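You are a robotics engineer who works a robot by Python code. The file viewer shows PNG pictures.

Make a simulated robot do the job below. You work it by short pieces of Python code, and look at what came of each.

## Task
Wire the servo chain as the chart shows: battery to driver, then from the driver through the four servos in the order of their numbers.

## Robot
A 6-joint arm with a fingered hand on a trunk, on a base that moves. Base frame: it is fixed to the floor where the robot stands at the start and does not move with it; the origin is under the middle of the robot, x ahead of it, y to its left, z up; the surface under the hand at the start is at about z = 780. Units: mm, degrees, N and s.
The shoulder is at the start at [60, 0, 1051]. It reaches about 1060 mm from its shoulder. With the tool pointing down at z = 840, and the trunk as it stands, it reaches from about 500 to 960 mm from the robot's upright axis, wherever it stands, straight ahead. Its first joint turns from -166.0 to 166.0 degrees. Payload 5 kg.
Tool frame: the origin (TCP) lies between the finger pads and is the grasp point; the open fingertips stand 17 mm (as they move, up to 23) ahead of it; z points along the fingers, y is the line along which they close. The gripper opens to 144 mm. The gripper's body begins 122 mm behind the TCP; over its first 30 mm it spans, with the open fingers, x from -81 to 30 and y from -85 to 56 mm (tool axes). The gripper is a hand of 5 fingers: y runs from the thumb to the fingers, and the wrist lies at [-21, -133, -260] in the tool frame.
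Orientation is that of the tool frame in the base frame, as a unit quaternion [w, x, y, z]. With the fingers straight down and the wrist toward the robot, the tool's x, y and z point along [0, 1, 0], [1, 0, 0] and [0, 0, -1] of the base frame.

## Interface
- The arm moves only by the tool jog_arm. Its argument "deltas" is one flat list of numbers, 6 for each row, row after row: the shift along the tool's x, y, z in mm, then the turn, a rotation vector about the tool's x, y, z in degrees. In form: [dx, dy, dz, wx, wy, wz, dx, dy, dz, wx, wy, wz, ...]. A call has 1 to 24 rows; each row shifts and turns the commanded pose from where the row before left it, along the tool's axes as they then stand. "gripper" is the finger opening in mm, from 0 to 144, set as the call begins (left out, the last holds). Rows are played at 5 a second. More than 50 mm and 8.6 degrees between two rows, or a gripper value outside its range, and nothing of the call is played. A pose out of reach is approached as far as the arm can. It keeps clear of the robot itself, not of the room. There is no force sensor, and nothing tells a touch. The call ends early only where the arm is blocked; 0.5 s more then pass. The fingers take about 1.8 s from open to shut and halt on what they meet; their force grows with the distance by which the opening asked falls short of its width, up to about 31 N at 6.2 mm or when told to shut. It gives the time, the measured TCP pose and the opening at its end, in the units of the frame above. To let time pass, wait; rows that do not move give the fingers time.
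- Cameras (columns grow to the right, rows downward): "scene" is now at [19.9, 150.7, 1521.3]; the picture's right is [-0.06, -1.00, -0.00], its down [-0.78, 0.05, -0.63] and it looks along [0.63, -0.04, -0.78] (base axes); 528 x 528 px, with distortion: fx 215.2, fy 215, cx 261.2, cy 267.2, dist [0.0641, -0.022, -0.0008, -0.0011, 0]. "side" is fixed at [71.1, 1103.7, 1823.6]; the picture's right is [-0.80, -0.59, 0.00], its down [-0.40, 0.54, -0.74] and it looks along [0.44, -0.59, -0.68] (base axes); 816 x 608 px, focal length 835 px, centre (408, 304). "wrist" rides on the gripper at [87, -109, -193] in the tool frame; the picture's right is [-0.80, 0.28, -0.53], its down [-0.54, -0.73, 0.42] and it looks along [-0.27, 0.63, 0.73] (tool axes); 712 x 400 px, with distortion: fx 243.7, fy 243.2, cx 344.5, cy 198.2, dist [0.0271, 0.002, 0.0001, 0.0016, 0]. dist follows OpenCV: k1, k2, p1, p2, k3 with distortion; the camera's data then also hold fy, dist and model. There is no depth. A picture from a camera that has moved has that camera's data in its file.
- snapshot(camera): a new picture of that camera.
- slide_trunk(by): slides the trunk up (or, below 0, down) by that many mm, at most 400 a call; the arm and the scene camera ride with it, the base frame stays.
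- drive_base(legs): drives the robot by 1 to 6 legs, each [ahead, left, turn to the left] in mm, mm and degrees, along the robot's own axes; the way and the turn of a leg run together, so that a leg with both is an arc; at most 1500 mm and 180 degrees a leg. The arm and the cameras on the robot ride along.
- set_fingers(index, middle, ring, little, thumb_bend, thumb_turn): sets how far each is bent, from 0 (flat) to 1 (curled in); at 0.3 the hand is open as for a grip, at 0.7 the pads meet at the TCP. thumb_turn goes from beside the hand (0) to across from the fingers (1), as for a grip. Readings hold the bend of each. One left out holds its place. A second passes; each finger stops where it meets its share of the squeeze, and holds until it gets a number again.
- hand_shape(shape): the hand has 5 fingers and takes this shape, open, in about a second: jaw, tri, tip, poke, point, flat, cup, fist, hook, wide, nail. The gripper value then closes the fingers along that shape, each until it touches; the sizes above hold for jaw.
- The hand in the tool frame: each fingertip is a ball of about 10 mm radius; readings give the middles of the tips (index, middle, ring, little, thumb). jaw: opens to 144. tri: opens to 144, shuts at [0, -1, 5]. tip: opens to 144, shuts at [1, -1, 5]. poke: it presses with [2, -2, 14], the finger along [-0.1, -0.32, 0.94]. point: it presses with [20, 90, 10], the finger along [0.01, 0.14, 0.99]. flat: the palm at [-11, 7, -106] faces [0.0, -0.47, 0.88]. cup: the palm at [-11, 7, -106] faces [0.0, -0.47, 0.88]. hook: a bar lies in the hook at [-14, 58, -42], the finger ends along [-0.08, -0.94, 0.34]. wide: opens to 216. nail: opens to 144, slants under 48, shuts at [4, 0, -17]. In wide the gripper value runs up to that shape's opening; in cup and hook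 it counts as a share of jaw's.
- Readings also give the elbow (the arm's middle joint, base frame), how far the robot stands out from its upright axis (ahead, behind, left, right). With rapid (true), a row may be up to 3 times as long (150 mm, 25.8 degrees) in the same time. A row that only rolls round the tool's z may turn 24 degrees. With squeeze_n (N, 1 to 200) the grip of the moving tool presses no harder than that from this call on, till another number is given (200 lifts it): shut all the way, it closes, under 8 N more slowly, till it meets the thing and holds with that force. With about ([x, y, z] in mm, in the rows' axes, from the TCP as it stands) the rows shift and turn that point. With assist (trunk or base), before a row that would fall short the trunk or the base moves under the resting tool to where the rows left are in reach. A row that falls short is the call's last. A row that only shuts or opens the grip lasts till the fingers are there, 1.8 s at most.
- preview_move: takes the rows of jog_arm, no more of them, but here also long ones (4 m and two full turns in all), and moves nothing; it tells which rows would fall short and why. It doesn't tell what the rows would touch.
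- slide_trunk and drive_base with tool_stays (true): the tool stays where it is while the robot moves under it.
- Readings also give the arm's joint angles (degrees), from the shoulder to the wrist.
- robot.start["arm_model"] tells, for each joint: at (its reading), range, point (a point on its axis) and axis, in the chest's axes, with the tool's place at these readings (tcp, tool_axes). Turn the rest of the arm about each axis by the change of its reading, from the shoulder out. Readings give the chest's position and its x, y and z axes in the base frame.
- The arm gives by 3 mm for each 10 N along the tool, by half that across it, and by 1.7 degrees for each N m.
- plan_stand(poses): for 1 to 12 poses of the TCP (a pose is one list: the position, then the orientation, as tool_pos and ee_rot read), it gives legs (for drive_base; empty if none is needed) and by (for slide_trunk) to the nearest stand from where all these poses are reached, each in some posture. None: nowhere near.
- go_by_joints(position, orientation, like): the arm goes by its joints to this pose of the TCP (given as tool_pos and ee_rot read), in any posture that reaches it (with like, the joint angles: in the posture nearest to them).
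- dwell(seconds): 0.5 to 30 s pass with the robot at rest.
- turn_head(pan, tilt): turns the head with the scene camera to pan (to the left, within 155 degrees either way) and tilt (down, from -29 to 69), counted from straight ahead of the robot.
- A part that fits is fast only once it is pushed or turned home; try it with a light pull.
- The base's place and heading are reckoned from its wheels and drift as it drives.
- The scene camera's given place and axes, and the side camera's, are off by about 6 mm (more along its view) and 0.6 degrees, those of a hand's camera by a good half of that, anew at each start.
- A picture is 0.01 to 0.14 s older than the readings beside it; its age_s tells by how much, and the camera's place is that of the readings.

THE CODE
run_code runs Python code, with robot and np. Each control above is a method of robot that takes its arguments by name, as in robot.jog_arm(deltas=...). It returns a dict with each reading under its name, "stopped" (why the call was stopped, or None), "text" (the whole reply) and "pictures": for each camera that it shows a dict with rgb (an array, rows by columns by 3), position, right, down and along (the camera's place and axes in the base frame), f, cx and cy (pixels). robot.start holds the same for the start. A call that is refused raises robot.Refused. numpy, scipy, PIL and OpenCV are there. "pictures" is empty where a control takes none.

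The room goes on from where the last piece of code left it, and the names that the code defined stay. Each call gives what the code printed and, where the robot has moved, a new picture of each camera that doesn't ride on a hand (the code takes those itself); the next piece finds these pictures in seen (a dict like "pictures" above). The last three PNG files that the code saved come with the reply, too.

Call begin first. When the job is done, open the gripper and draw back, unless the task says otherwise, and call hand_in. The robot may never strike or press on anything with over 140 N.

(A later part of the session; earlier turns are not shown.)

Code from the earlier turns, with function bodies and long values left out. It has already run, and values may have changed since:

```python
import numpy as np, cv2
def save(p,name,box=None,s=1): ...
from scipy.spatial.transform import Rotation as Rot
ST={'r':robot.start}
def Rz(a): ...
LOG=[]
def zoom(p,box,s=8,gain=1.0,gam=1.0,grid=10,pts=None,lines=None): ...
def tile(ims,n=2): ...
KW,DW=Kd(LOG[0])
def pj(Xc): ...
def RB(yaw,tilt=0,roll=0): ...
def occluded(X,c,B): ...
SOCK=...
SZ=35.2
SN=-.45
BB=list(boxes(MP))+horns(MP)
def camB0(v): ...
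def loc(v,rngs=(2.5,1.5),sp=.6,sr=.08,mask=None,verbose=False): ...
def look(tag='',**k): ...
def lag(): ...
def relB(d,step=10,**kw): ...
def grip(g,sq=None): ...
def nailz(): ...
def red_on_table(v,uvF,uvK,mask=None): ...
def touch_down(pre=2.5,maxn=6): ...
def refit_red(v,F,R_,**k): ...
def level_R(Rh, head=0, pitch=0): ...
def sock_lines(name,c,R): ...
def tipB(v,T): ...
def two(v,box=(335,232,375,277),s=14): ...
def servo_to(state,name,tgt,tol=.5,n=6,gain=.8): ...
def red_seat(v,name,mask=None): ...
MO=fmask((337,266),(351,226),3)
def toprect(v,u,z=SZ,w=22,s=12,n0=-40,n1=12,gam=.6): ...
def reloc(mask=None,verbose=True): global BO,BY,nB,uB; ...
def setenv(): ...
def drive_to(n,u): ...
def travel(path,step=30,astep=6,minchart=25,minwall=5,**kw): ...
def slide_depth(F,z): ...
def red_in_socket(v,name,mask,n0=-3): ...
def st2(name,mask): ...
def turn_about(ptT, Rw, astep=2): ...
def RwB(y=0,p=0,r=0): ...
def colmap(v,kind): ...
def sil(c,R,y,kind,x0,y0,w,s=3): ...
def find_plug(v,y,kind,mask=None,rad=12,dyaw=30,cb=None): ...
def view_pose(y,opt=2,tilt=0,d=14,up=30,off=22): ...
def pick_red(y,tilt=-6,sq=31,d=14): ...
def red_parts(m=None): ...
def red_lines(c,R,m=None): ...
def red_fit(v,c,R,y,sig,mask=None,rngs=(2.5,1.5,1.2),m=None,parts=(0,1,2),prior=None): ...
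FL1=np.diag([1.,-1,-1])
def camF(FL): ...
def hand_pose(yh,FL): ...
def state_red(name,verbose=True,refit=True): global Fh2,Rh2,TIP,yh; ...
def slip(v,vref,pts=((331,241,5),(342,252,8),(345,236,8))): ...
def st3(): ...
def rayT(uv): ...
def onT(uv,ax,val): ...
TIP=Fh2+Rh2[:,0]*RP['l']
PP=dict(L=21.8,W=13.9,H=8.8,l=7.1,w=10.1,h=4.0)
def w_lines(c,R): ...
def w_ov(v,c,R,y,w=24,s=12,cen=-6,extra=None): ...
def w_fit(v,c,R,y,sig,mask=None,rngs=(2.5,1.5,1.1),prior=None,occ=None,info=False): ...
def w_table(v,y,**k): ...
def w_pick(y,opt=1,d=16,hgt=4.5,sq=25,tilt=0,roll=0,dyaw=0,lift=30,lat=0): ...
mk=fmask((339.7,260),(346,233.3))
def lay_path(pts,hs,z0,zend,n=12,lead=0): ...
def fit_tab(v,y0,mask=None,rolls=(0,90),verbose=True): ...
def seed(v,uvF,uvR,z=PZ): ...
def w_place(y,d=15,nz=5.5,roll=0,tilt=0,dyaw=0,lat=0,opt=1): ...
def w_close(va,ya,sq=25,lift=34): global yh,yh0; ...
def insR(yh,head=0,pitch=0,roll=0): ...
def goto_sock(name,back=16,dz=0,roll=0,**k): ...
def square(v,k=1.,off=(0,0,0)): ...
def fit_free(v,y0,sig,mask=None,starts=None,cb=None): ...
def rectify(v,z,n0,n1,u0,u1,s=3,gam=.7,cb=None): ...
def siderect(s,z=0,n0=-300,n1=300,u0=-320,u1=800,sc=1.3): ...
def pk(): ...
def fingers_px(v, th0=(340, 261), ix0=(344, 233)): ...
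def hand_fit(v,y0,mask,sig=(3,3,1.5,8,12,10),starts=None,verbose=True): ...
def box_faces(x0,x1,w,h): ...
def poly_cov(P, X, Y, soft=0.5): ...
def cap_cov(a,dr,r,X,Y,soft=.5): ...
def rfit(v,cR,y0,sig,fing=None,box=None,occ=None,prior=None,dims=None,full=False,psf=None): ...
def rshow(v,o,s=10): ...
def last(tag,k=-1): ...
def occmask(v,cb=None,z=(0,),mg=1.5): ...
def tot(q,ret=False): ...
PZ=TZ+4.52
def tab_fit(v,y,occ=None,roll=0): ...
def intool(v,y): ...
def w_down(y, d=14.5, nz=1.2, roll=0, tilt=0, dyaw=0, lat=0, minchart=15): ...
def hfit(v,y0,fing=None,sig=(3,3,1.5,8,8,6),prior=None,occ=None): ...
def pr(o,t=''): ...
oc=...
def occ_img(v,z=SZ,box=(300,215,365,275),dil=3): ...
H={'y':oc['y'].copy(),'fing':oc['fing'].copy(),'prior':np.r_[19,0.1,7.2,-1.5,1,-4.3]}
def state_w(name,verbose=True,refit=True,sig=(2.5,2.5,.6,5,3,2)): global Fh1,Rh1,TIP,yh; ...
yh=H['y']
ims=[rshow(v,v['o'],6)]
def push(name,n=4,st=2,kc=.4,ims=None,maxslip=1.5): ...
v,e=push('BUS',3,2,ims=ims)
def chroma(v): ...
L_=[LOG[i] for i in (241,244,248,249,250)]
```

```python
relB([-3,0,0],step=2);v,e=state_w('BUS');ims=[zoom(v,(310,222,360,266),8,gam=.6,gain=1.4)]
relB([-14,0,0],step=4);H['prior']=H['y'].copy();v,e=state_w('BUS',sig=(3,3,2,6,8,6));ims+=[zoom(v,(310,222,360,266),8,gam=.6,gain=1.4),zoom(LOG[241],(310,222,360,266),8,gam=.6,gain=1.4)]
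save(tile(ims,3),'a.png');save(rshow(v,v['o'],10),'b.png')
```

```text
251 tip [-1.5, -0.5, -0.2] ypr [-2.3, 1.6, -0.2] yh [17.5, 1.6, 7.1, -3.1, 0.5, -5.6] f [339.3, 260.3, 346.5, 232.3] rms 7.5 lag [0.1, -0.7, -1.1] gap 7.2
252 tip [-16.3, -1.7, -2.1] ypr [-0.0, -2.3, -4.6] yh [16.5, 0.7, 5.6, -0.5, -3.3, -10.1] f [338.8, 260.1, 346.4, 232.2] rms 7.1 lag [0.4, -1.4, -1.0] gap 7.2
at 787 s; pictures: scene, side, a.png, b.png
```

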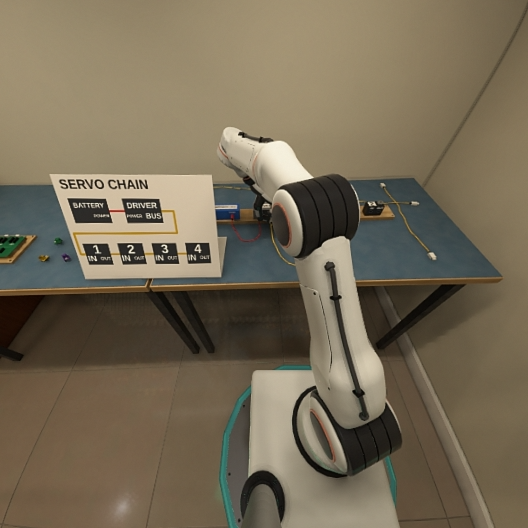

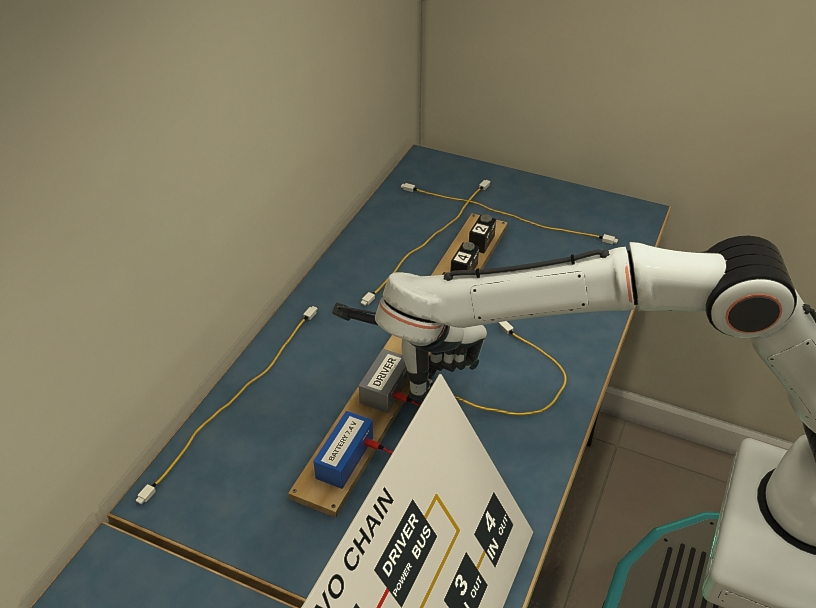

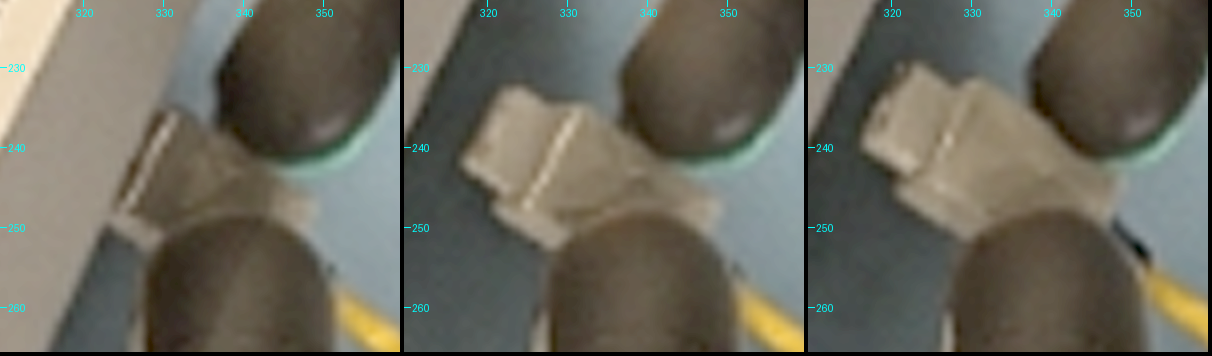

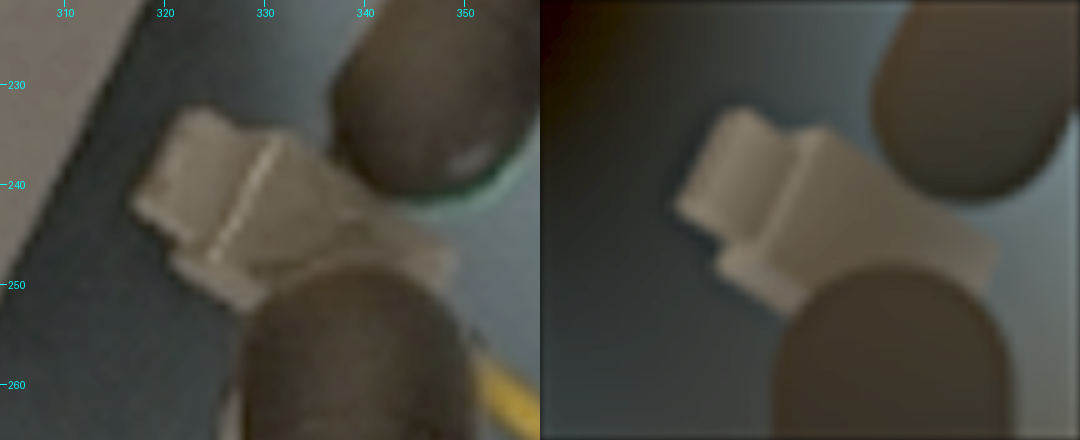

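```python
def facerect(v,u,n=0,w=14,h=10,s=16):
    c,R=v['cb'];U,Z=np.meshgrid(np.arange(u+w,u-w,-1/s),np.arange(SZ+h,SZ-h,-1/s));Xc=(np.stack([U*0+n,U,Z],-1)-c)@R;uv=pj(Xc).astype(np.float32)
    return cv2.remap(v['rgb'],uv[...,0],uv[...,1],cv2.INTER_CUBIC),uv
def cands(name):
    out=[]
    for x in LOG:
        if 'cb' not in x:continue
        c,R=x['cb'];P=np.array([0,SOCK[name],SZ]);d=P-c;Xc=d@R
        if c[0]>-50 or Xc[2]<50:continue
        uv=pj(Xc)
        if not(10<uv[0]<700 and 10<uv[1]<390) or MO[int(uv[1]),int(uv[0])]:continue
        out.append((Xc[2]/(d[0]/np.linalg.norm(d)),x['id']))
    return sorted(out)
for nm in('BUS','3IN','1IN','1OUT'):print(nm,[(round(a),i) for a,i in cands(nm)[:8]])
ims=[]
for nm in('BUS','3IN','1IN'):
    for a,i in cands(nm)[:3]:
        im,_=facerect(LOG[i],SOCK[nm]);im=im.astype(float);im=(np.clip(im/np.percentile(im,99),0,1)**.7*255).astype(np.uint8).copy()
        for du in(-5.5,0,5.5):im[::6,int((14-du)*16)]=(0,255,0)
        for dz in(-2.9,0,2.9):im[int((10-dz)*16),::6]=(0,255,0)
        ims.append(im)
save(tile(ims,3),'a.png')
```

```text
BUS [(485, 15), (509, 16), (545, 17), (556, 94), (1182, 21), (1219, 23), (2893, 5), (3071, 4)]
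3IN [(424, 22), (448, 15), (493, 16), (582, 94), (907, 21), (1277, 92), (1289, 3), (1338, 23)]
1IN [(430, 22), (446, 15), (450, 14), (551, 0), (699, 21), (749, 17), (1045, 3), (1587, 23)]
1OUT [(440, 22), (449, 14), (454, 15), (549, 2), (557, 0), (643, 21), (976, 3), (1464, 5)]
at 787 s; pictures: a.png
```

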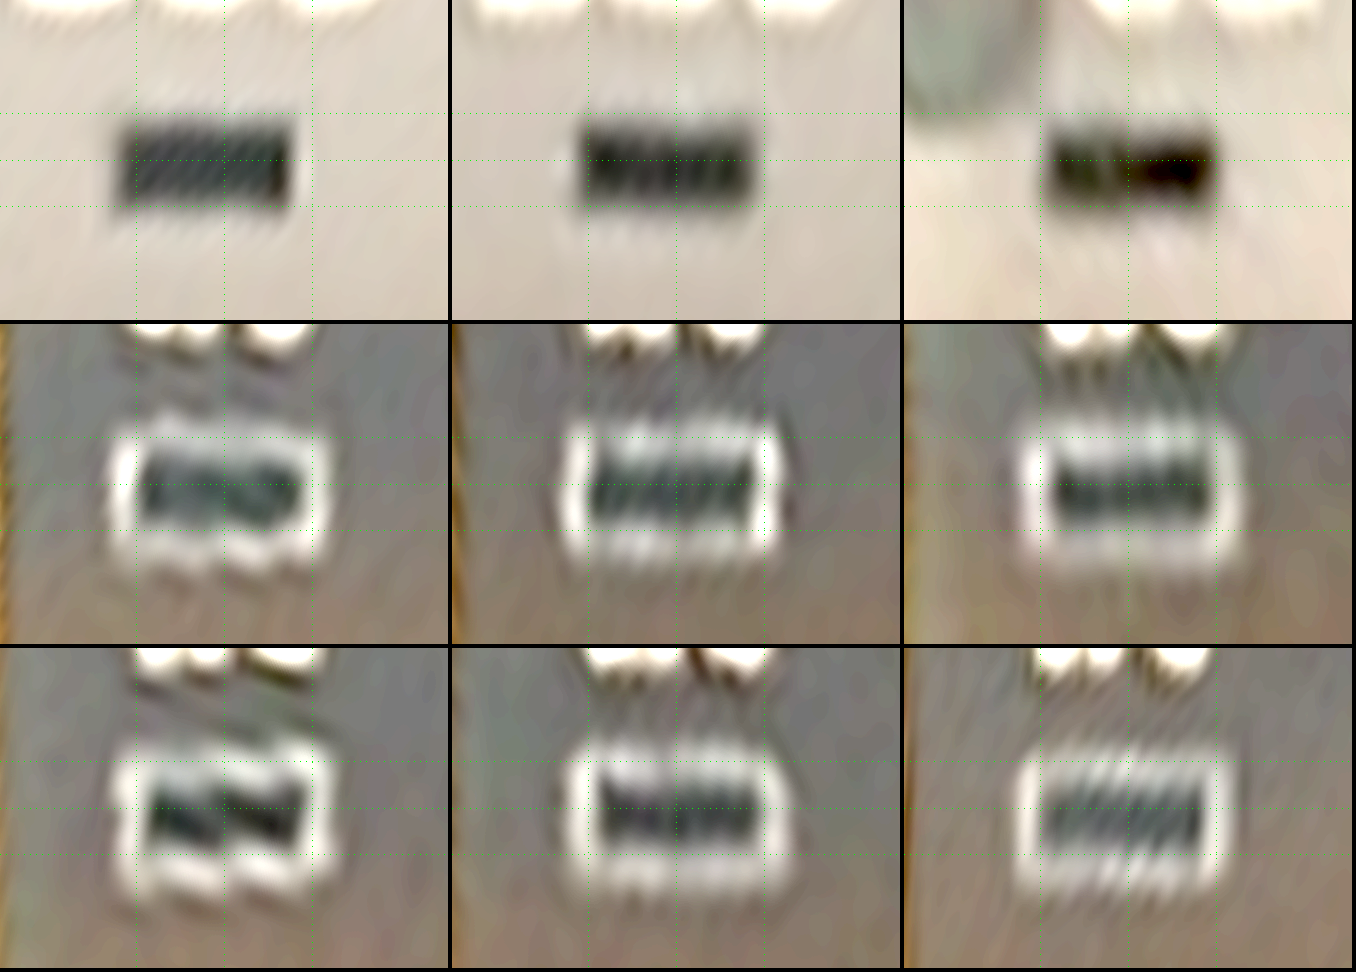

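```python
def multi(y0,ids,mask=None):
    rows=[]
    for i in ids:
        x=LOG[i]
        if 'cb' not in x:continue
        c,R=x['cb'];cen=np.array(y0[:3])-Rz(y0[3])@[8,0,0];Xc=(cen-c)@R
        if Xc[2]<50 or np.linalg.norm(Xc)>420:continue
        uv=pj(Xc);a,b=int(uv[0]),int(uv[1])
        if not(35<a<680 and 30<b<370) or MO[b-12:b+12,a-12:a+12].any() or mk[b-12:b+12,a-12:a+12].any():continue
        if occluded(np.array([cen,cen+[0,15,0],cen-[0,15,0],cen+[15,0,0],cen-[15,0,0]]),c,BB).any():continue
        try:o=rfit(x,(c,R),y0,[3,3,.01,6,.1,.1],occ=MO)
        except Exception:continue
        d=cen-c;rows.append((i,*o['y'][[0,1,3]],d[0]/d[2],d[1]/d[2],o['rms'],c[2]-camB0(x)[0][2]))
    rows=np.array(rows);print(rows)
    A=np.zeros((2*len(rows),3));A[::2,0]=1;A[1::2,1]=1;A[::2,2]=-rows[:,4];A[1::2,2]=-rows[:,5];b=rows[:,1:3].ravel();k=np.linalg.lstsq(A,b,rcond=None)[0];print('n,u,dz',k,'res',(A@k-b).std())
for t in('poke','pre','tipped','edge'):
    x=last(t)
    if 'cb' not in x:loc(x,mask=MO|mk)
ids=[x['id'] for x in LOG[160:241] if 'cb' in x]
ids=[i for i in ids if LOG[i]['tag']!='BUS']+[191,238]
multi([155,223,PZ,80,0,0],ids);multi([-96.5,175,PZ,-34,0,0],ids)
for t in ('pick a','pick b'):
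    x=last(t);loc(x,mask=MO|mk,verbose=True)
```

```text
[[174.   154.35 224.01  81.12  -0.8    1.15  13.43   0.09]
 [187.   154.01 224.02  80.85  -0.61   1.08  15.05  -0.73]
 [202.   153.96 223.83  81.07  -0.48   1.01  12.24  -1.24]
 [203.   154.24 223.73  80.98  -0.57   0.8   11.93  -1.28]
 [208.   154.32 223.79  81.26  -0.59   0.9   12.89  -0.61]
 [216.   153.86 223.9   81.04  -0.55   1.01  13.11  -0.36]
 [191.   153.91 224.37  81.19  -0.49   1.21  12.9   -0.44]
 [238.   154.22 224.1   80.93  -0.51   1.12  12.03  -0.89]]
n,u,dz [154.36 223.52  -0.44] res 0.1800591525711676
[[179.   -95.28 175.24 -33.29   0.59   0.86  13.65  -0.7 ]
 [180.   -95.15 175.99 -33.54   0.46   1.26  13.61  -0.9 ]
 [187.   -95.28 175.59 -33.76   0.6    1.24  14.52  -0.73]]
n,u,dz [-95.89 174.28  -1.18] res 0.15081298592769485
loc 741 med 0.56 [1.01, -0.27, -1.67, -0.0, -0.07, 0.04] tcp [-86.24, 349.33, -5.92]
loc 735 med 0.44 [0.42, -0.4, 0.0, 0.19, 0.09, 0.03] tcp [-87.19, 349.53, -6.29]
at 787 s; pictures: none, as the robot has not moved
```

```python
for i in (234,235,236,237,238,239,240,241,251,252):
    x=LOG[i]
    if x['tag'] not in('pick b','pick c','BUS'):continue
    y0=np.r_[18.8,-.4,7.3,-1,0,-4.5] if i<245 else np.r_[16.5,.7,5.6,-.5,-3,-10]
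    o=hfit(x,y0,[(339.4,260),(347,231.7)],sig=(6,6,6,8,8,8),occ=occ_img(x) if 'cb' in x and x['tag']=='BUS' else None);print(i,x['tag'],o['y'],o['sd'],round(o['rms'],1))
```

```text
234 pick b [19.01 -0.13  8.26 -0.94  1.85 -5.02] [0.22 0.34 0.54 1.17 1.76 2.3 ] 6.3
235 pick c [18.61 -0.44  7.03 -0.89  0.9  -3.4 ] [0.26 0.41 0.69 1.28 2.04 2.86] 6.2
236 pick c [18.66 -0.32  7.23 -0.71  0.78 -3.9 ] [0.24 0.36 0.61 1.2  1.95 2.76] 6.5
237 pick c [19.2   0.41  7.96 -1.81  0.87 -4.11] [0.22 0.41 0.69 1.32 1.96 3.06] 6.2
238 BUS [18.56 -0.44  6.7   0.59 -3.   -4.13] [0.29 0.39 0.69 1.31 2.08 2.99] 6.3
239 BUS [18.56 -0.84  6.66 -1.1  -0.72 -4.49] [0.3  0.42 0.75 1.6  2.47 4.09] 7.0
240 BUS [18.99 -0.14  7.77 -0.75 -1.29 -7.75] [0.31 0.46 0.83 1.73 2.54 3.56] 7.0
241 BUS [19.   -0.1   7.88 -0.95 -0.98 -8.14] [0.33 0.51 0.9  1.71 2.67 3.67] 7.0
251 BUS [ 16.21   0.83   5.83  -0.53  -2.57 -12.03] [0.57 0.77 1.34 2.31 3.24 2.96] 7.4
252 BUS [ 16.3    0.38   5.06  -0.06  -3.65 -11.27] [0.34 0.48 0.82 1.41 2.14 2.57] 7.1
at 787 s; pictures: none, as the robot has not moved
```

```python
H['prior']=np.r_[16.5,.75,5.7,-.3,-3,-10.3];H['y']=H['prior'].copy();H['sig']=(2,2,.15,4,1.5,1.5)
_sw=state_w
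def state_w(name,verbose=True,refit=True,sig=None): return _sw(name,verbose,refit,sig or H['sig'])
v,e=state_w('BUS');square(v)
v,e=servo_to(state_w,'BUS',[-13,0,0],tol=.7);ims=[rshow(v,v['o'],6)];vref=v
H['prior']=H['y'].copy();H['sig']=(1,1,.1,2,.7,.7)
v,e=servo_to(state_w,'BUS',[-2.5,0,-.2],tol=.4,gain=.7,n=5);ims.append(rshow(v,v['o'],6))
save(tile(ims,2),'a.png');save(zoom(v,(260,220,380,340),6,gam=.6),'b.png')
```

```text
253 tip [-16.2, -1.6, -2.1] ypr [0.1, -2.3, -5.1] yh [16.5, 0.7, 5.7, -0.3, -3.2, -10.6] f [338.8, 260.1, 346.4, 232.2] rms 7.0 lag [0.4, -1.4, -1.1] gap 7.2
254 tip [-17.0, -0.1, -0.2] ypr [2.2, 0.1, 1.2] yh [16.0, 1.0, 5.7, 1.9, -2.8, -9.5] f [340.5, 259.5, 346.4, 232.1] rms 7.8 lag [0.5, 0.9, 1.5] gap 6.4
255 tip [-13.6, -0.7, -0.6] ypr [2.0, 0.0, 0.9] yh [16.0, 1.1, 5.7, 1.6, -2.8, -9.8] f [340.5, 259.5, 346.4, 232.1] rms 7.7 lag [0.5, -1.4, 0.1] gap 6.4
256 tip [-12.4, -0.5, -0.5] ypr [0.2, 0.0, 1.2] yh [16.3, 0.5, 5.7, -0.1, -3.2, -9.4] f [339.8, 259.3, 346.4, 232.2] rms 7.7 lag [1.4, 0.7, -0.4] gap 6.7
257 tip [-12.5, -0.6, -0.6] ypr [0.2, -0.0, 1.3] yh [16.4, 0.5, 5.7, -0.1, -3.2, -9.2] f [339.8, 259.3, 346.4, 232.2] rms 8.2 lag [1.2, 0.5, -0.4] gap 6.7
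258 tip [-1.1, -0.7, -1.3] ypr [-0.3, 0.2, 1.3] yh [16.8, -0.3, 5.7, -0.7, -3.1, -9.3] f [339.8, 259.4, 346.6, 232.2] rms 6.7 lag [1.9, 0.0, -2.2] gap 6.7
259 tip [-3.1, 0.7, 0.1] ypr [0.4, -0.1, 1.4] yh [16.5, -0.2, 5.7, 0.1, -3.2, -9.2] f [339.5, 259.2, 346.6, 232.3] rms 7.3 lag [0.6, 0.6, -2.4] gap 6.8
260 tip [-2.2, 0.2, 0.1] ypr [-0.4, 0.1, 1.0] yh [16.7, 0.6, 5.7, -0.7, -3.2, -9.4] f [338.8, 259.9, 346.7, 232.5] rms 7.3 lag [-0.4, 0.4, -1.4] gap 7.6
at 796 s; pictures: scene, side, a.png, b.png
```

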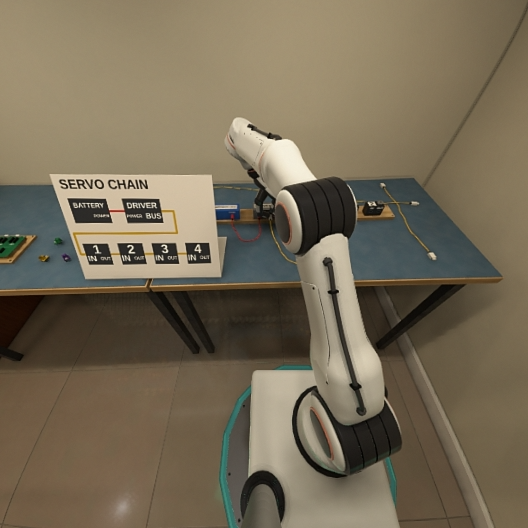

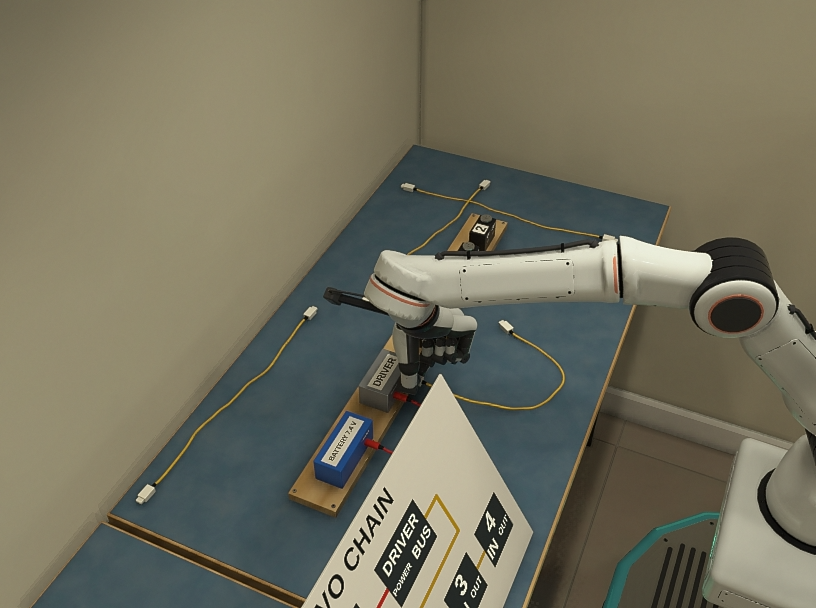

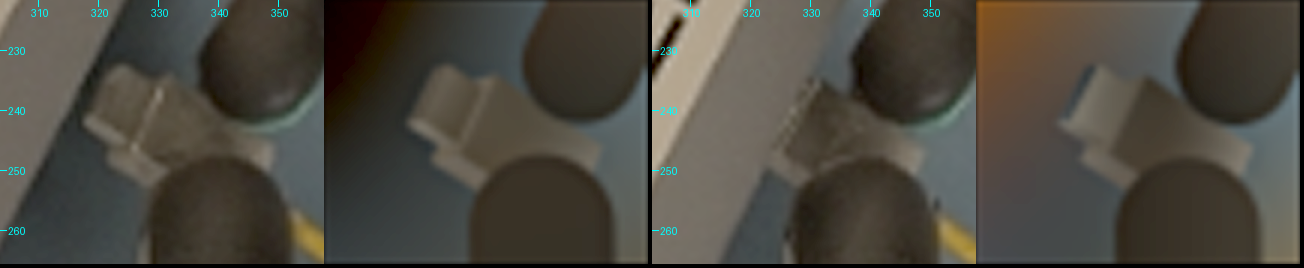

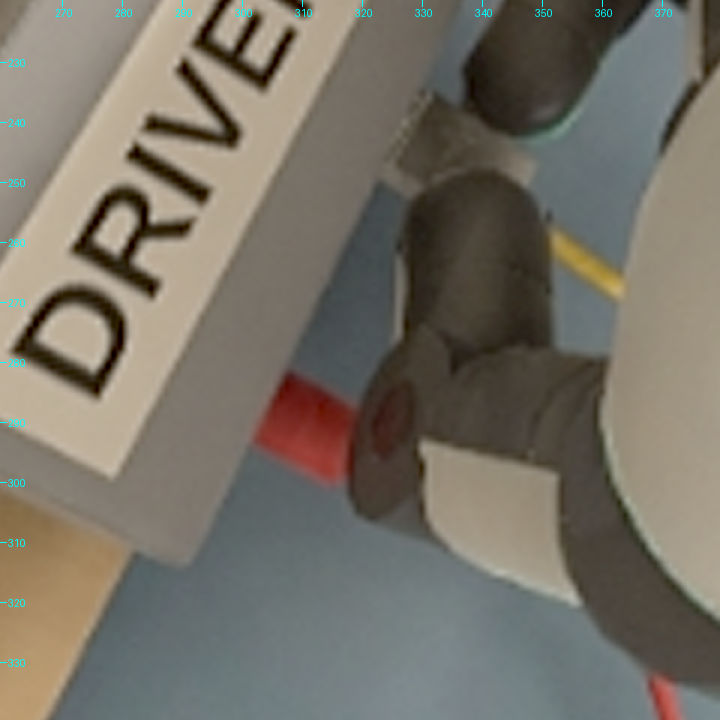

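```python
def corner(v,vref,uv=(346,246.5),w=4):
    def ch(x):
        I=x['rgb'].astype(np.float32);return np.clip((I[...,0]-I[...,2])/(I.sum(-1)/3+15),-.2,.25)
    a_=cv2.getRectSubPix(ch(vref),(2*w+1,2*w+1),uv);b_=ch(v);best=[]
    for dx in np.arange(-3,6.1,.2):
        for dy in np.arange(-3,5.1,.2):best.append((((cv2.getRectSubPix(b_,(2*w+1,2*w+1),(uv[0]+dx,uv[1]+dy))-a_)**2).mean(),dx,dy))
    return np.round(min(best)[1:],1)
def push(name,vref,n=4,st=1.5,kc=.4,maxslip=1.3,tgt=(0,-.2),uv=(347,247.5),**kw):
    vs=[];Tref=TIP.copy();e=tipB(LOG[-1],Tref)-[SN,SOCK[name],SZ]
    for i in range(n):
        relB([st,-kc*(e[1]-tgt[0]),-kc*(e[2]-tgt[1])],step=2,**kw);kw={};v,e2=state_w(name);e=tipB(v,Tref)-[SN,SOCK[name],SZ];cs=corner(v,vref,uv);vs.append(v)
        print('     rigid tip',np.round(e,1),'corner',cs)
        if (.83*cs[0]+.5*cs[1])/.94>maxslip or e[0]>7.3:break
    return vs
def strip(vs,box=(322,228,360,266),s=7): return tile([zoom(x,box,s,gam=.6,gain=1.4) for x in vs]+[zoom(chroma(x),box,s) for x in vs],len(vs))
vref=v
vs=push('BUS',vref,n=5)
save(strip([vref]+vs),'a.png')
```

```text
261 tip [-0.6, 0.6, 0.5] ypr [0.0, 0.1, 1.1] yh [16.8, 0.9, 5.7, -0.3, -3.1, -9.4] f [338.9, 260.0, 346.8, 232.6] rms 6.9 lag [0.8, 0.3, -0.6] gap 7.7
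     rigid tip [-0.8  0.2  0.4] corner [0.2 0.4]
262 tip [-0.4, 0.7, 0.2] ypr [-0.4, -0.0, 1.1] yh [16.2, 0.4, 5.7, -0.6, -3.3, -9.3] f [339.2, 260.1, 346.7, 232.4] rms 6.4 lag [0.3, 1.7, -1.4] gap 7.6
     rigid tip [0.1 0.9 0.2] corner [0.6 0.6]
263 tip [1.2, 0.8, -0.0] ypr [-1.1, 0.1, 1.1] yh [15.4, 0.5, 5.7, -1.4, -3.3, -9.4] f [340.0, 258.3, 346.8, 232.2] rms 6.7 lag [0.7, 2.6, -1.0] gap 7.6
     rigid tip [ 2.4  1.  -0.1] corner [2. 1.]
at 799 s; pictures: scene, side, a.png
```

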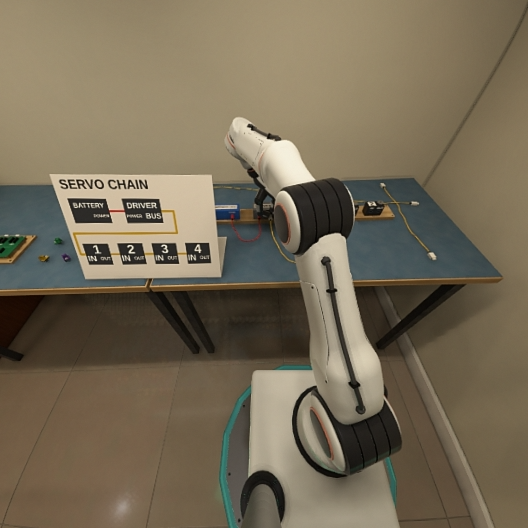

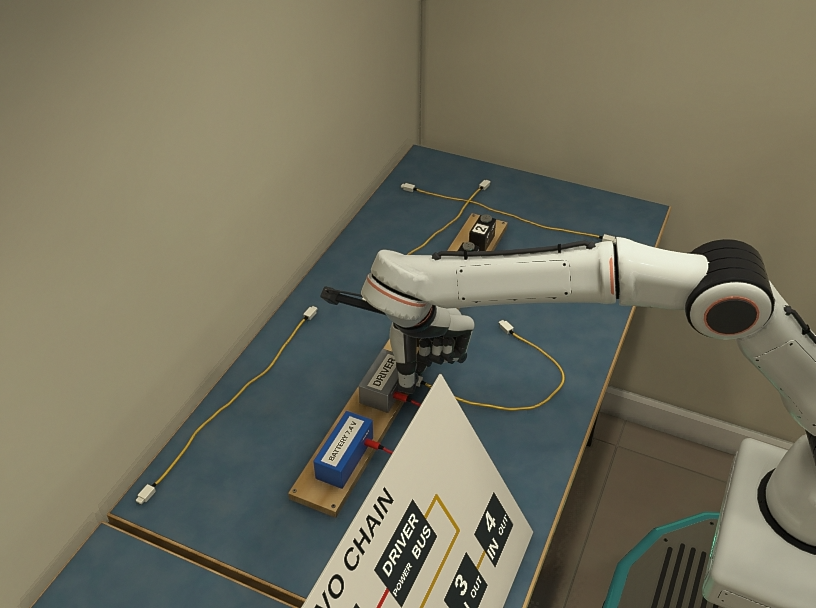

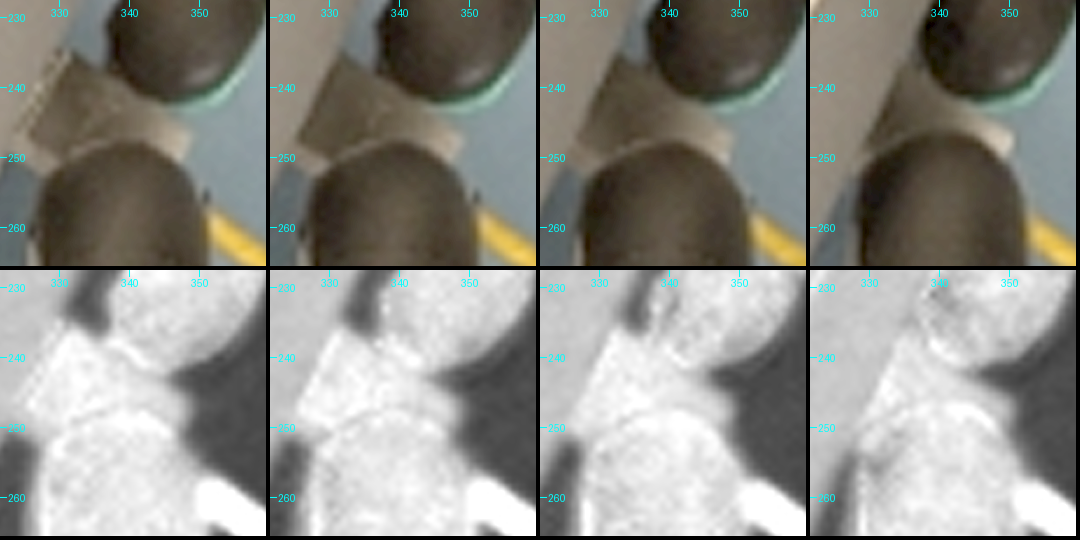

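```python
H['prior']=np.r_[14.5,.5,5.7,-.8,-3.2,-9.4];H['y']=H['prior'].copy()
relB([-2.5,-1,0],step=2);v,e=state_w('BUS')
print(grip(0,18))
v,e=servo_to(state_w,'BUS',[-1.5,-.2,-.3],tol=.35,gain=.6,n=5)
vref=v
save(strip([vs[-1],v]),'a.png')
```

```text
264 tip [-2.7, 0.8, 0.2] ypr [2.0, -0.8, 1.5] yh [14.2, 1.4, 5.7, 1.8, -3.7, -9.2] f [340.1, 258.6, 346.6, 232.5] rms 6.9 lag [1.5, 0.4, -0.6] gap 7.0
3.8
265 tip [-1.0, 1.1, 0.6] ypr [-0.0, -0.1, 1.2] yh [15.8, 2.2, 5.7, -0.3, -3.4, -9.4] f [338.9, 259.2, 345.7, 233.2] rms 7.2 lag [1.6, 0.3, -0.1] gap 3.8
266 tip [-1.1, 0.9, 0.3] ypr [-0.3, -0.1, 1.2] yh [15.9, 2.0, 5.7, -0.6, -3.3, -9.4] f [339.0, 259.1, 345.8, 233.1] rms 7.1 lag [1.8, 1.0, 0.0] gap 4.2
267 tip [-1.5, -0.8, -0.6] ypr [-1.5, 0.2, 1.1] yh [15.7, 1.7, 5.7, -1.8, -3.4, -9.4] f [339.1, 259.3, 346.3, 233.3] rms 7.2 lag [2.4, 1.7, 0.1] gap 4.3
268 tip [-2.5, -1.4, -1.4] ypr [-1.8, 0.4, 1.1] yh [15.8, 1.6, 5.7, -2.2, -3.3, -9.4] f [339.1, 259.2, 346.3, 233.3] rms 7.3 lag [1.1, 0.8, -1.2] gap 4.2
269 tip [-1.8, -0.4, -0.4] ypr [-1.8, 0.2, 1.1] yh [15.6, 1.6, 5.7, -2.1, -3.4, -9.4] f [339.1, 259.2, 346.4, 233.4] rms 7.3 lag [0.1, 0.9, -2.0] gap 4.2
at 806 s; pictures: scene, side, a.png
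```

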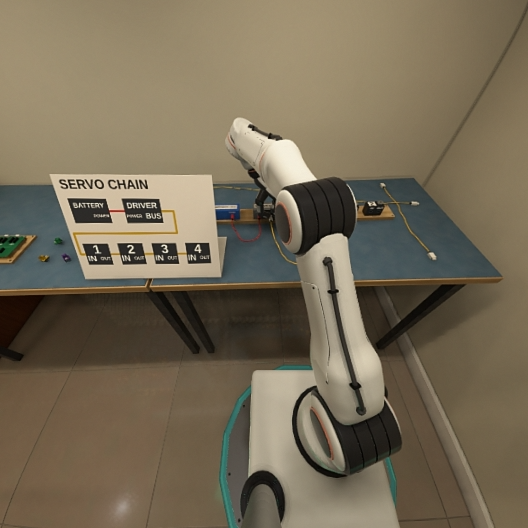

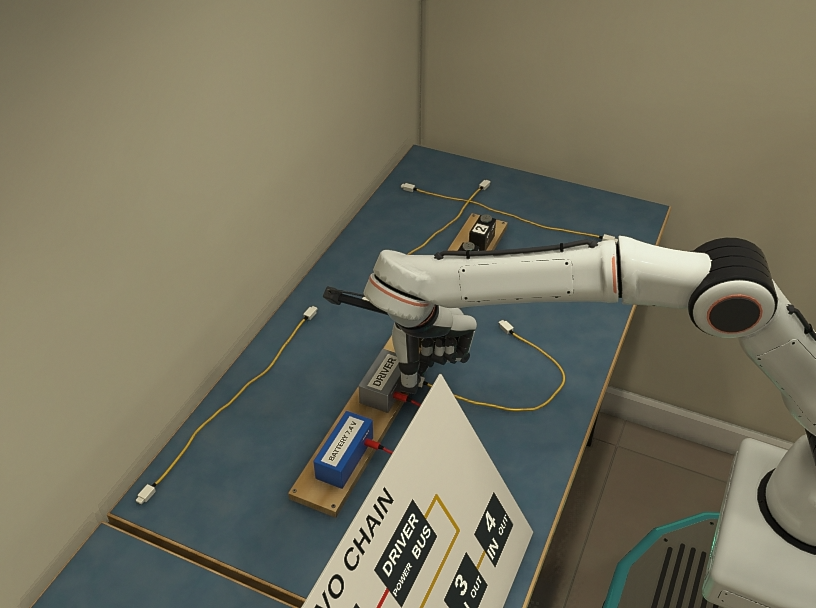

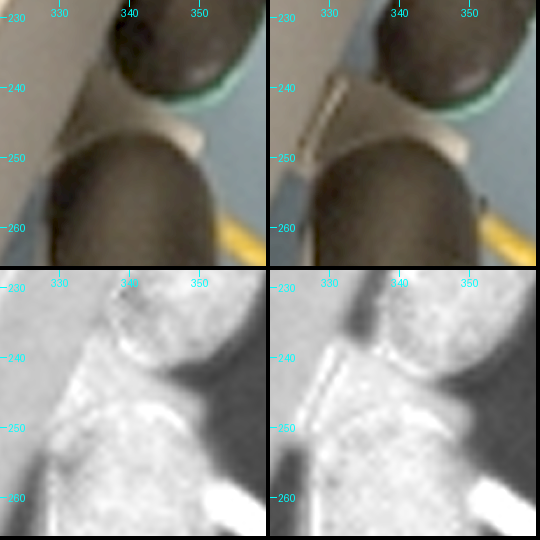

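```python
relB([-14,0,1],step=4);v=look('BUSb',mask=mk)
o=hfit(v,[15,.5,4,-1,-3,-9],H['fing'],sig=(6,6,6,8,8,8),occ=occ_img(v));pr(o);print(o['sd'])
save(rshow(v,o),'b.png')
for nm in('BAT','DPOW'):
    L_=[x for x in LOG if x['tag']==nm and 'tb' in x]
    prev=None
    for x in L_:
        if prev is None or x['id']-prev['id']>3 or x['tb'][0][0]<-34: ref=x
        prev=x
        try:sl=slip(x,ref,pts=((345,233,6),(340,254,6),(331,243,5)))
        except Exception:sl=None
        print(nm,x['id'],np.round(x['tb'][0]-[0,SOCK[nm],SZ],1),x['read']['finger_gap'],sl)
```

```text
[13.4, 0.7, 11.1, 5.8, 3.1, -5.3] rms 7.0 fing [335.9, 258.6, 344.6, 236.1] gap 2.2
[1.18 1.8  2.61 3.3  3.46 6.85]
BAT 76 [-30.   -4.8  -4.1] 2.0 [[0.0, 0.0], [0.0, 0.0], [0.0, 0.0]]
BAT 77 [-25.2  -9.2  -5.7] 2.0 [[0.1, -0.0], [0.1, -0.0], [0.0, 0.0]]
BAT 78 [-25.2  -9.2  -5.6] 2.0 [[-0.0, -0.0], [0.2, 0.1], [0.0, 0.0]]
BAT 79 [-23.4  -0.7  -6.6] 2.6 [[-0.4, -0.1], [0.3, 0.1], [-0.1, 0.5]]
BAT 80 [-21.3   0.   -7.6] 1.4 [[0.4, 0.3], [1.0, 0.5], [0.6, 0.7]]
BAT 81 [-20.8  -0.   -7.4] 1.3 [[0.1, 0.2], [0.9, 0.1], [0.5, 0.6]]
BAT 82 [-19.1   0.5  -7.4] 1.4 [[0.2, 0.3], [0.4, 0.1], [-0.1, 0.1]]
BAT 83 [-18.1   0.6  -7.2] 1.4 [[0.2, 0.2], [0.3, -0.1], [-0.2, -0.1]]
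BAT 84 [-16.1   0.5  -8.1] 1.2 [[0.1, 0.4], [0.1, -0.5], [-0.9, -0.3]]
BAT 85 [-14.2   0.3  -7.3] 0.7 [[-0.0, 0.3], [0.2, -0.7], [-0.8, -0.3]]
BAT 86 [-13.3  -0.   -7.1] 0.8 [[-0.1, 0.3], [0.3, -0.5], [-0.7, -0.1]]
BAT 87 [-12.2   0.2  -7.6] 0.8 [[-0.0, 0.3], [0.1, -0.8], [-1.0, -0.3]]
BAT 88 [-12.1   0.7  -7.3] 0.8 [[-0.1, 0.4], [0.1, -0.7], [-1.4, -0.6]]
BAT 89 [-12.1   0.6  -7.3] 0.8 [[-0.1, 0.3], [-0.0, -0.8], [-1.2, -0.4]]
BAT 90 [-12.3   0.1  -7.5] 0.8 [[-0.1, 0.4], [0.5, -0.8], [-0.9, -0.2]]
DPOW 100 [-31.9  -2.8  -6.7] 5.3 [[0.0, 0.0], [0.0, 0.0], [0.0, 0.0]]
DPOW 101 [-25.3  -3.4  -7.5] 5.3 [[0.0, 0.1], [0.1, 0.0], [-0.1, -0.0]]
DPOW 102 [-23.2  -2.8  -7.4] 4.5 [[-0.1, 0.2], [-0.2, -0.2], [-0.4, -0.0]]
DPOW 103 [-21.1  -3.   -8.1] 4.2 [[-0.2, 0.1], [-0.3, -0.1], [-0.4, 0.2]]
DPOW 104 [-19.1  -2.2  -8.7] 4.0 [[-0.2, 0.1], [-0.7, 0.0], [-0.8, -0.1]]
DPOW 105 [-18.6  -2.5  -7.9] 4.0 [[-0.3, -0.0], [-0.8, -0.4], [-0.9, -0.2]]
DPOW 106 [-17.1  -2.   -8.7] 3.9 [[0.5, 0.6], [-1.5, -0.6], [-1.3, -0.5]]
DPOW 107 [-15.4  -1.5  -8.7] 4.0 [[0.4, 0.6], [-2.5, -1.5], [-2.5, -1.2]]
DPOW 108 [-13.9  -1.   -8.4] 4.5 [[0.4, 0.5], [-3.4, -1.7], [-3.5, -1.9]]
DPOW 109 [-12.7  -0.7  -8.6] 4.1 [[0.4, 0.5], [-4.2, -2.6], [-3.8, -3.0]]
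DPOW 110 [-11.   -0.7  -8. ] 4.1 [[0.7, 0.5], [-5.3, -3.5], [-4.8, -4.2]]
DPOW 111 [-10.9  -1.2  -8.1] 3.5 [[0.7, 0.2], [-5.1, -3.9], [-4.6, -4.2]]
DPOW 112 [-11.3  -1.7  -8.4] 3.2 [[0.7, -0.0], [-4.6, -3.9], [-4.3, -4.2]]
DPOW 113 [-11.6  -2.1  -8.3] 3.2 [[0.8, -0.4], [-4.3, -4.0], [-4.0, -4.2]]
DPOW 114 [-11.5  -2.1  -8.2] 3.1 [[0.9, -0.3], [-4.5, -4.1], [-4.2, -4.3]]
DPOW 115 [-11.3  -2.3  -8.2] 2.7 [[1.0, -0.4], [-4.6, -4.5], [-4.2, -4.6]]
DPOW 116 [-9.8 -1.7 -9.4] 2.6 [[0.2, -0.3], [-3.4, -3.1], [-3.8, -4.0]]
DPOW 117 [-9.8 -1.6 -9.4] 8.9 [[0.2, -0.3], [-3.5, -2.7], [-3.9, -3.8]]
DPOW 129 [-31.6   2.1 -10.9] 2.4 [[0.0, 0.0], [0.0, 0.0], [0.0, 0.0]]
DPOW 130 [-31.6   2.1 -11. ] 2.4 [[0.1, -0.2], [0.2, -0.4], [0.2, -0.3]]
DPOW 131 [-23.    0.7 -11.5] 2.4 [[0.0, -0.2], [0.2, -0.4], [0.1, -0.3]]
DPOW 132 [-22.2   0.3 -10.6] 2.3 [[0.3, 0.0], [-0.3, -0.6], [0.1, -0.5]]
DPOW 133 [-20.9   0.6 -10.4] 1.6 [[0.3, 0.2], [-0.5, -1.0], [-0.3, -0.8]]
DPOW 134 [-19.5   0.2 -10.2] 1.3 [[-0.4, -0.6], [-1.1, -1.4], [-1.0, -1.1]]
DPOW 135 [-18.    0.4  -9.4] 1.6 [[-0.5, -0.4], [-1.9, -1.7], [-1.5, -1.4]]
DPOW 136 [-16.8   1.   -9.9] 1.7 [[-0.5, -0.4], [-2.4, -1.9], [-1.9, -1.6]]
DPOW 137 [-16.2   1.2  -9.7] 1.7 [[-0.4, -0.4], [-2.8, -2.2], [-2.0, -2.0]]
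DPOW 138 [-13.6   1.8  -8.1] 2.0 [[-0.2, -0.5], [-5.3, -3.4], [-4.2, -3.3]]
DPOW 139 [-13.4   2.9  -8.2] 1.6 [[-0.3, 0.1], [-4.5, -2.5], [-4.0, -2.8]]
DPOW 140 [-12.6   2.9  -8.8] 1.4 [[-0.1, 0.3], [-3.9, -2.3], [-3.6, -2.9]]
DPOW 141 [-12.4   2.9  -8.9] 1.4 [[-0.1, 0.3], [-4.0, -2.4], [-3.8, -3.1]]
DPOW 142 [-11.8   3.1  -8.8] 1.4 [[-0.1, 0.3], [-4.4, -2.5], [-4.2, -3.3]]
DPOW 143 [-12.    2.4  -8.3] 1.2 [[-0.4, -0.1], [-4.3, -2.9], [-4.3, -3.3]]
DPOW 149 [-35.8  -2.6  -7.2] 2.6 [[0.0, 0.0], [0.0, 0.0], [0.0, 0.0]]
DPOW 150 [-27.9   0.8  -7. ] 2.6 [[0.1, -0.1], [0.0, 0.1], [-0.0, 0.0]]
DPOW 151 [-25.2   0.5  -7.7] 3.1 [[0.1, -0.1], [-0.0, -0.2], [-0.3, 0.1]]
DPOW 152 [-23.3   1.2  -7.3] 1.6 [[-0.2, -0.3], [-0.7, -0.5], [-0.7, -0.2]]
DPOW 153 [-22.1   1.9  -8.1] 2.3 [[0.0, 0.1], [-0.8, -0.7], [-0.7, -0.4]]
DPOW 154 [-21.4   1.5  -7.8] 2.3 [[0.0, -0.0], [-0.7, -0.7], [-0.8, -0.4]]
DPOW 155 [-18.5   0.5  -7.7] 1.7 [[-0.2, -0.3], [-0.8, -0.9], [-1.0, -0.5]]
DPOW 156 [-17.1   0.3  -7.7] 1.7 [[-0.2, -0.4], [-0.8, -1.0], [-1.1, -0.5]]
DPOW 157 [-16.2   0.5  -7.9] 1.7 [[-0.2, -0.4], [-0.9, -1.1], [-1.3, -0.6]]
DPOW 158 [-15.7   0.8  -8. ] 1.7 [[-0.3, -0.3], [-1.4, -1.2], [-1.6, -0.8]]
DPOW 159 [-13.1  -0.1  -7.6] 0.9 [[-3.7, -2.9], [-3.4, -2.8], [-4.2, -2.0]]
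at 808 s; pictures: scene, side, b.png
```

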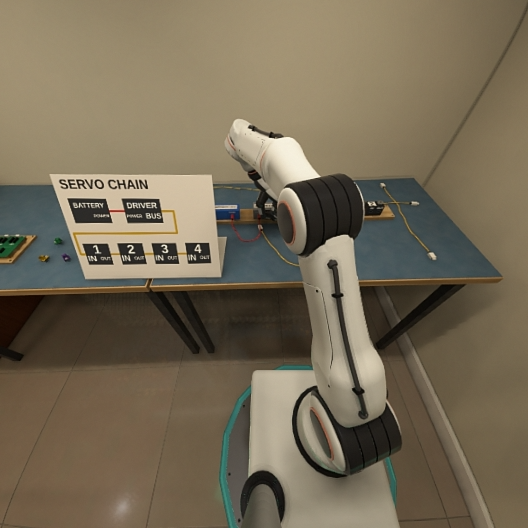

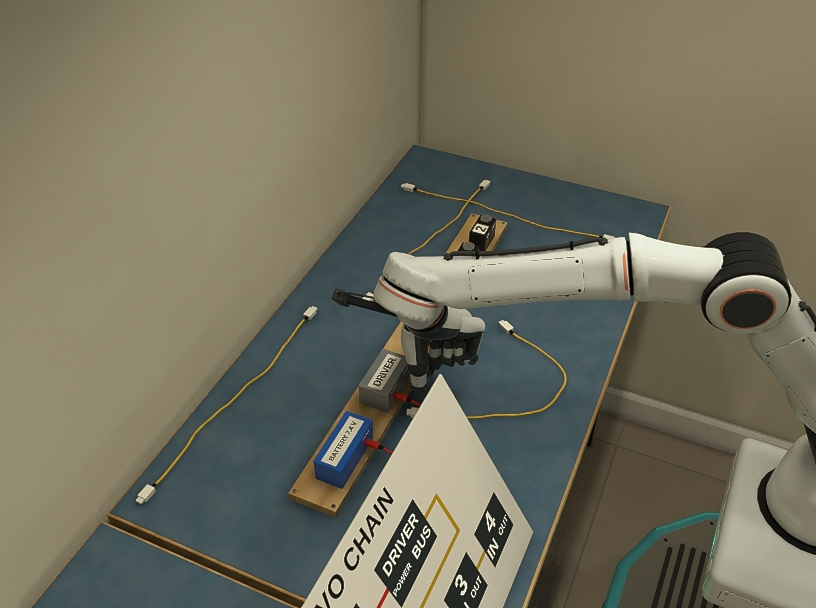

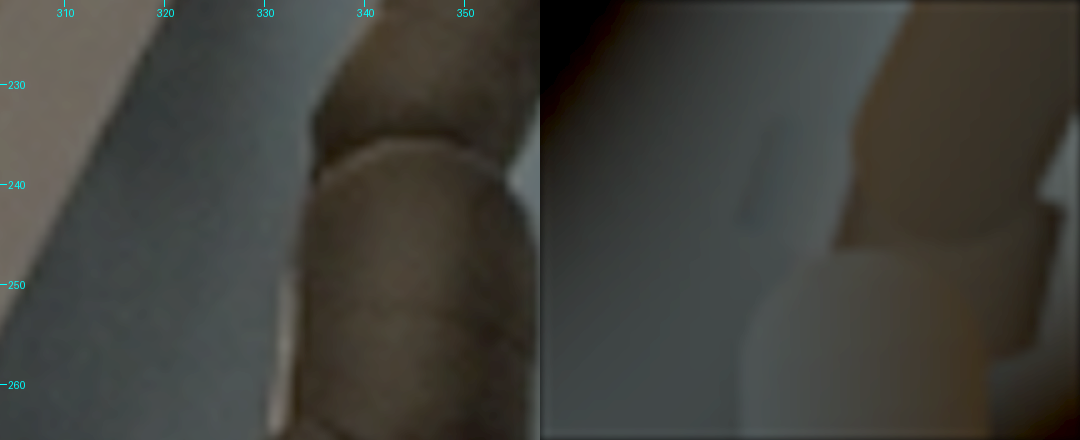

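```python
relB([-12,-5,12],step=6);grip(26,8)
travel([((-70,350,55),RB(-90))],step=8,astep=3)
v=look('fell2',mask=MO,verbose=True)
save(v,'a.png',s=2);save(rectify(v,3,-150,10,330,480,s=5),'b.png')
```

```text
at [-68.49 351.28  52.47] lag [ 1.51  1.28 -2.53] q [-21.2  27.4  78.4 -68.7 107.4  80.5]
loc 792 med 0.28 [1.76, -0.42, -0.48, -0.02, 0.04, 0.06] tcp [-67.34, 350.7, 52.09]
at 813 s; pictures: scene, side, a.png, b.png
```

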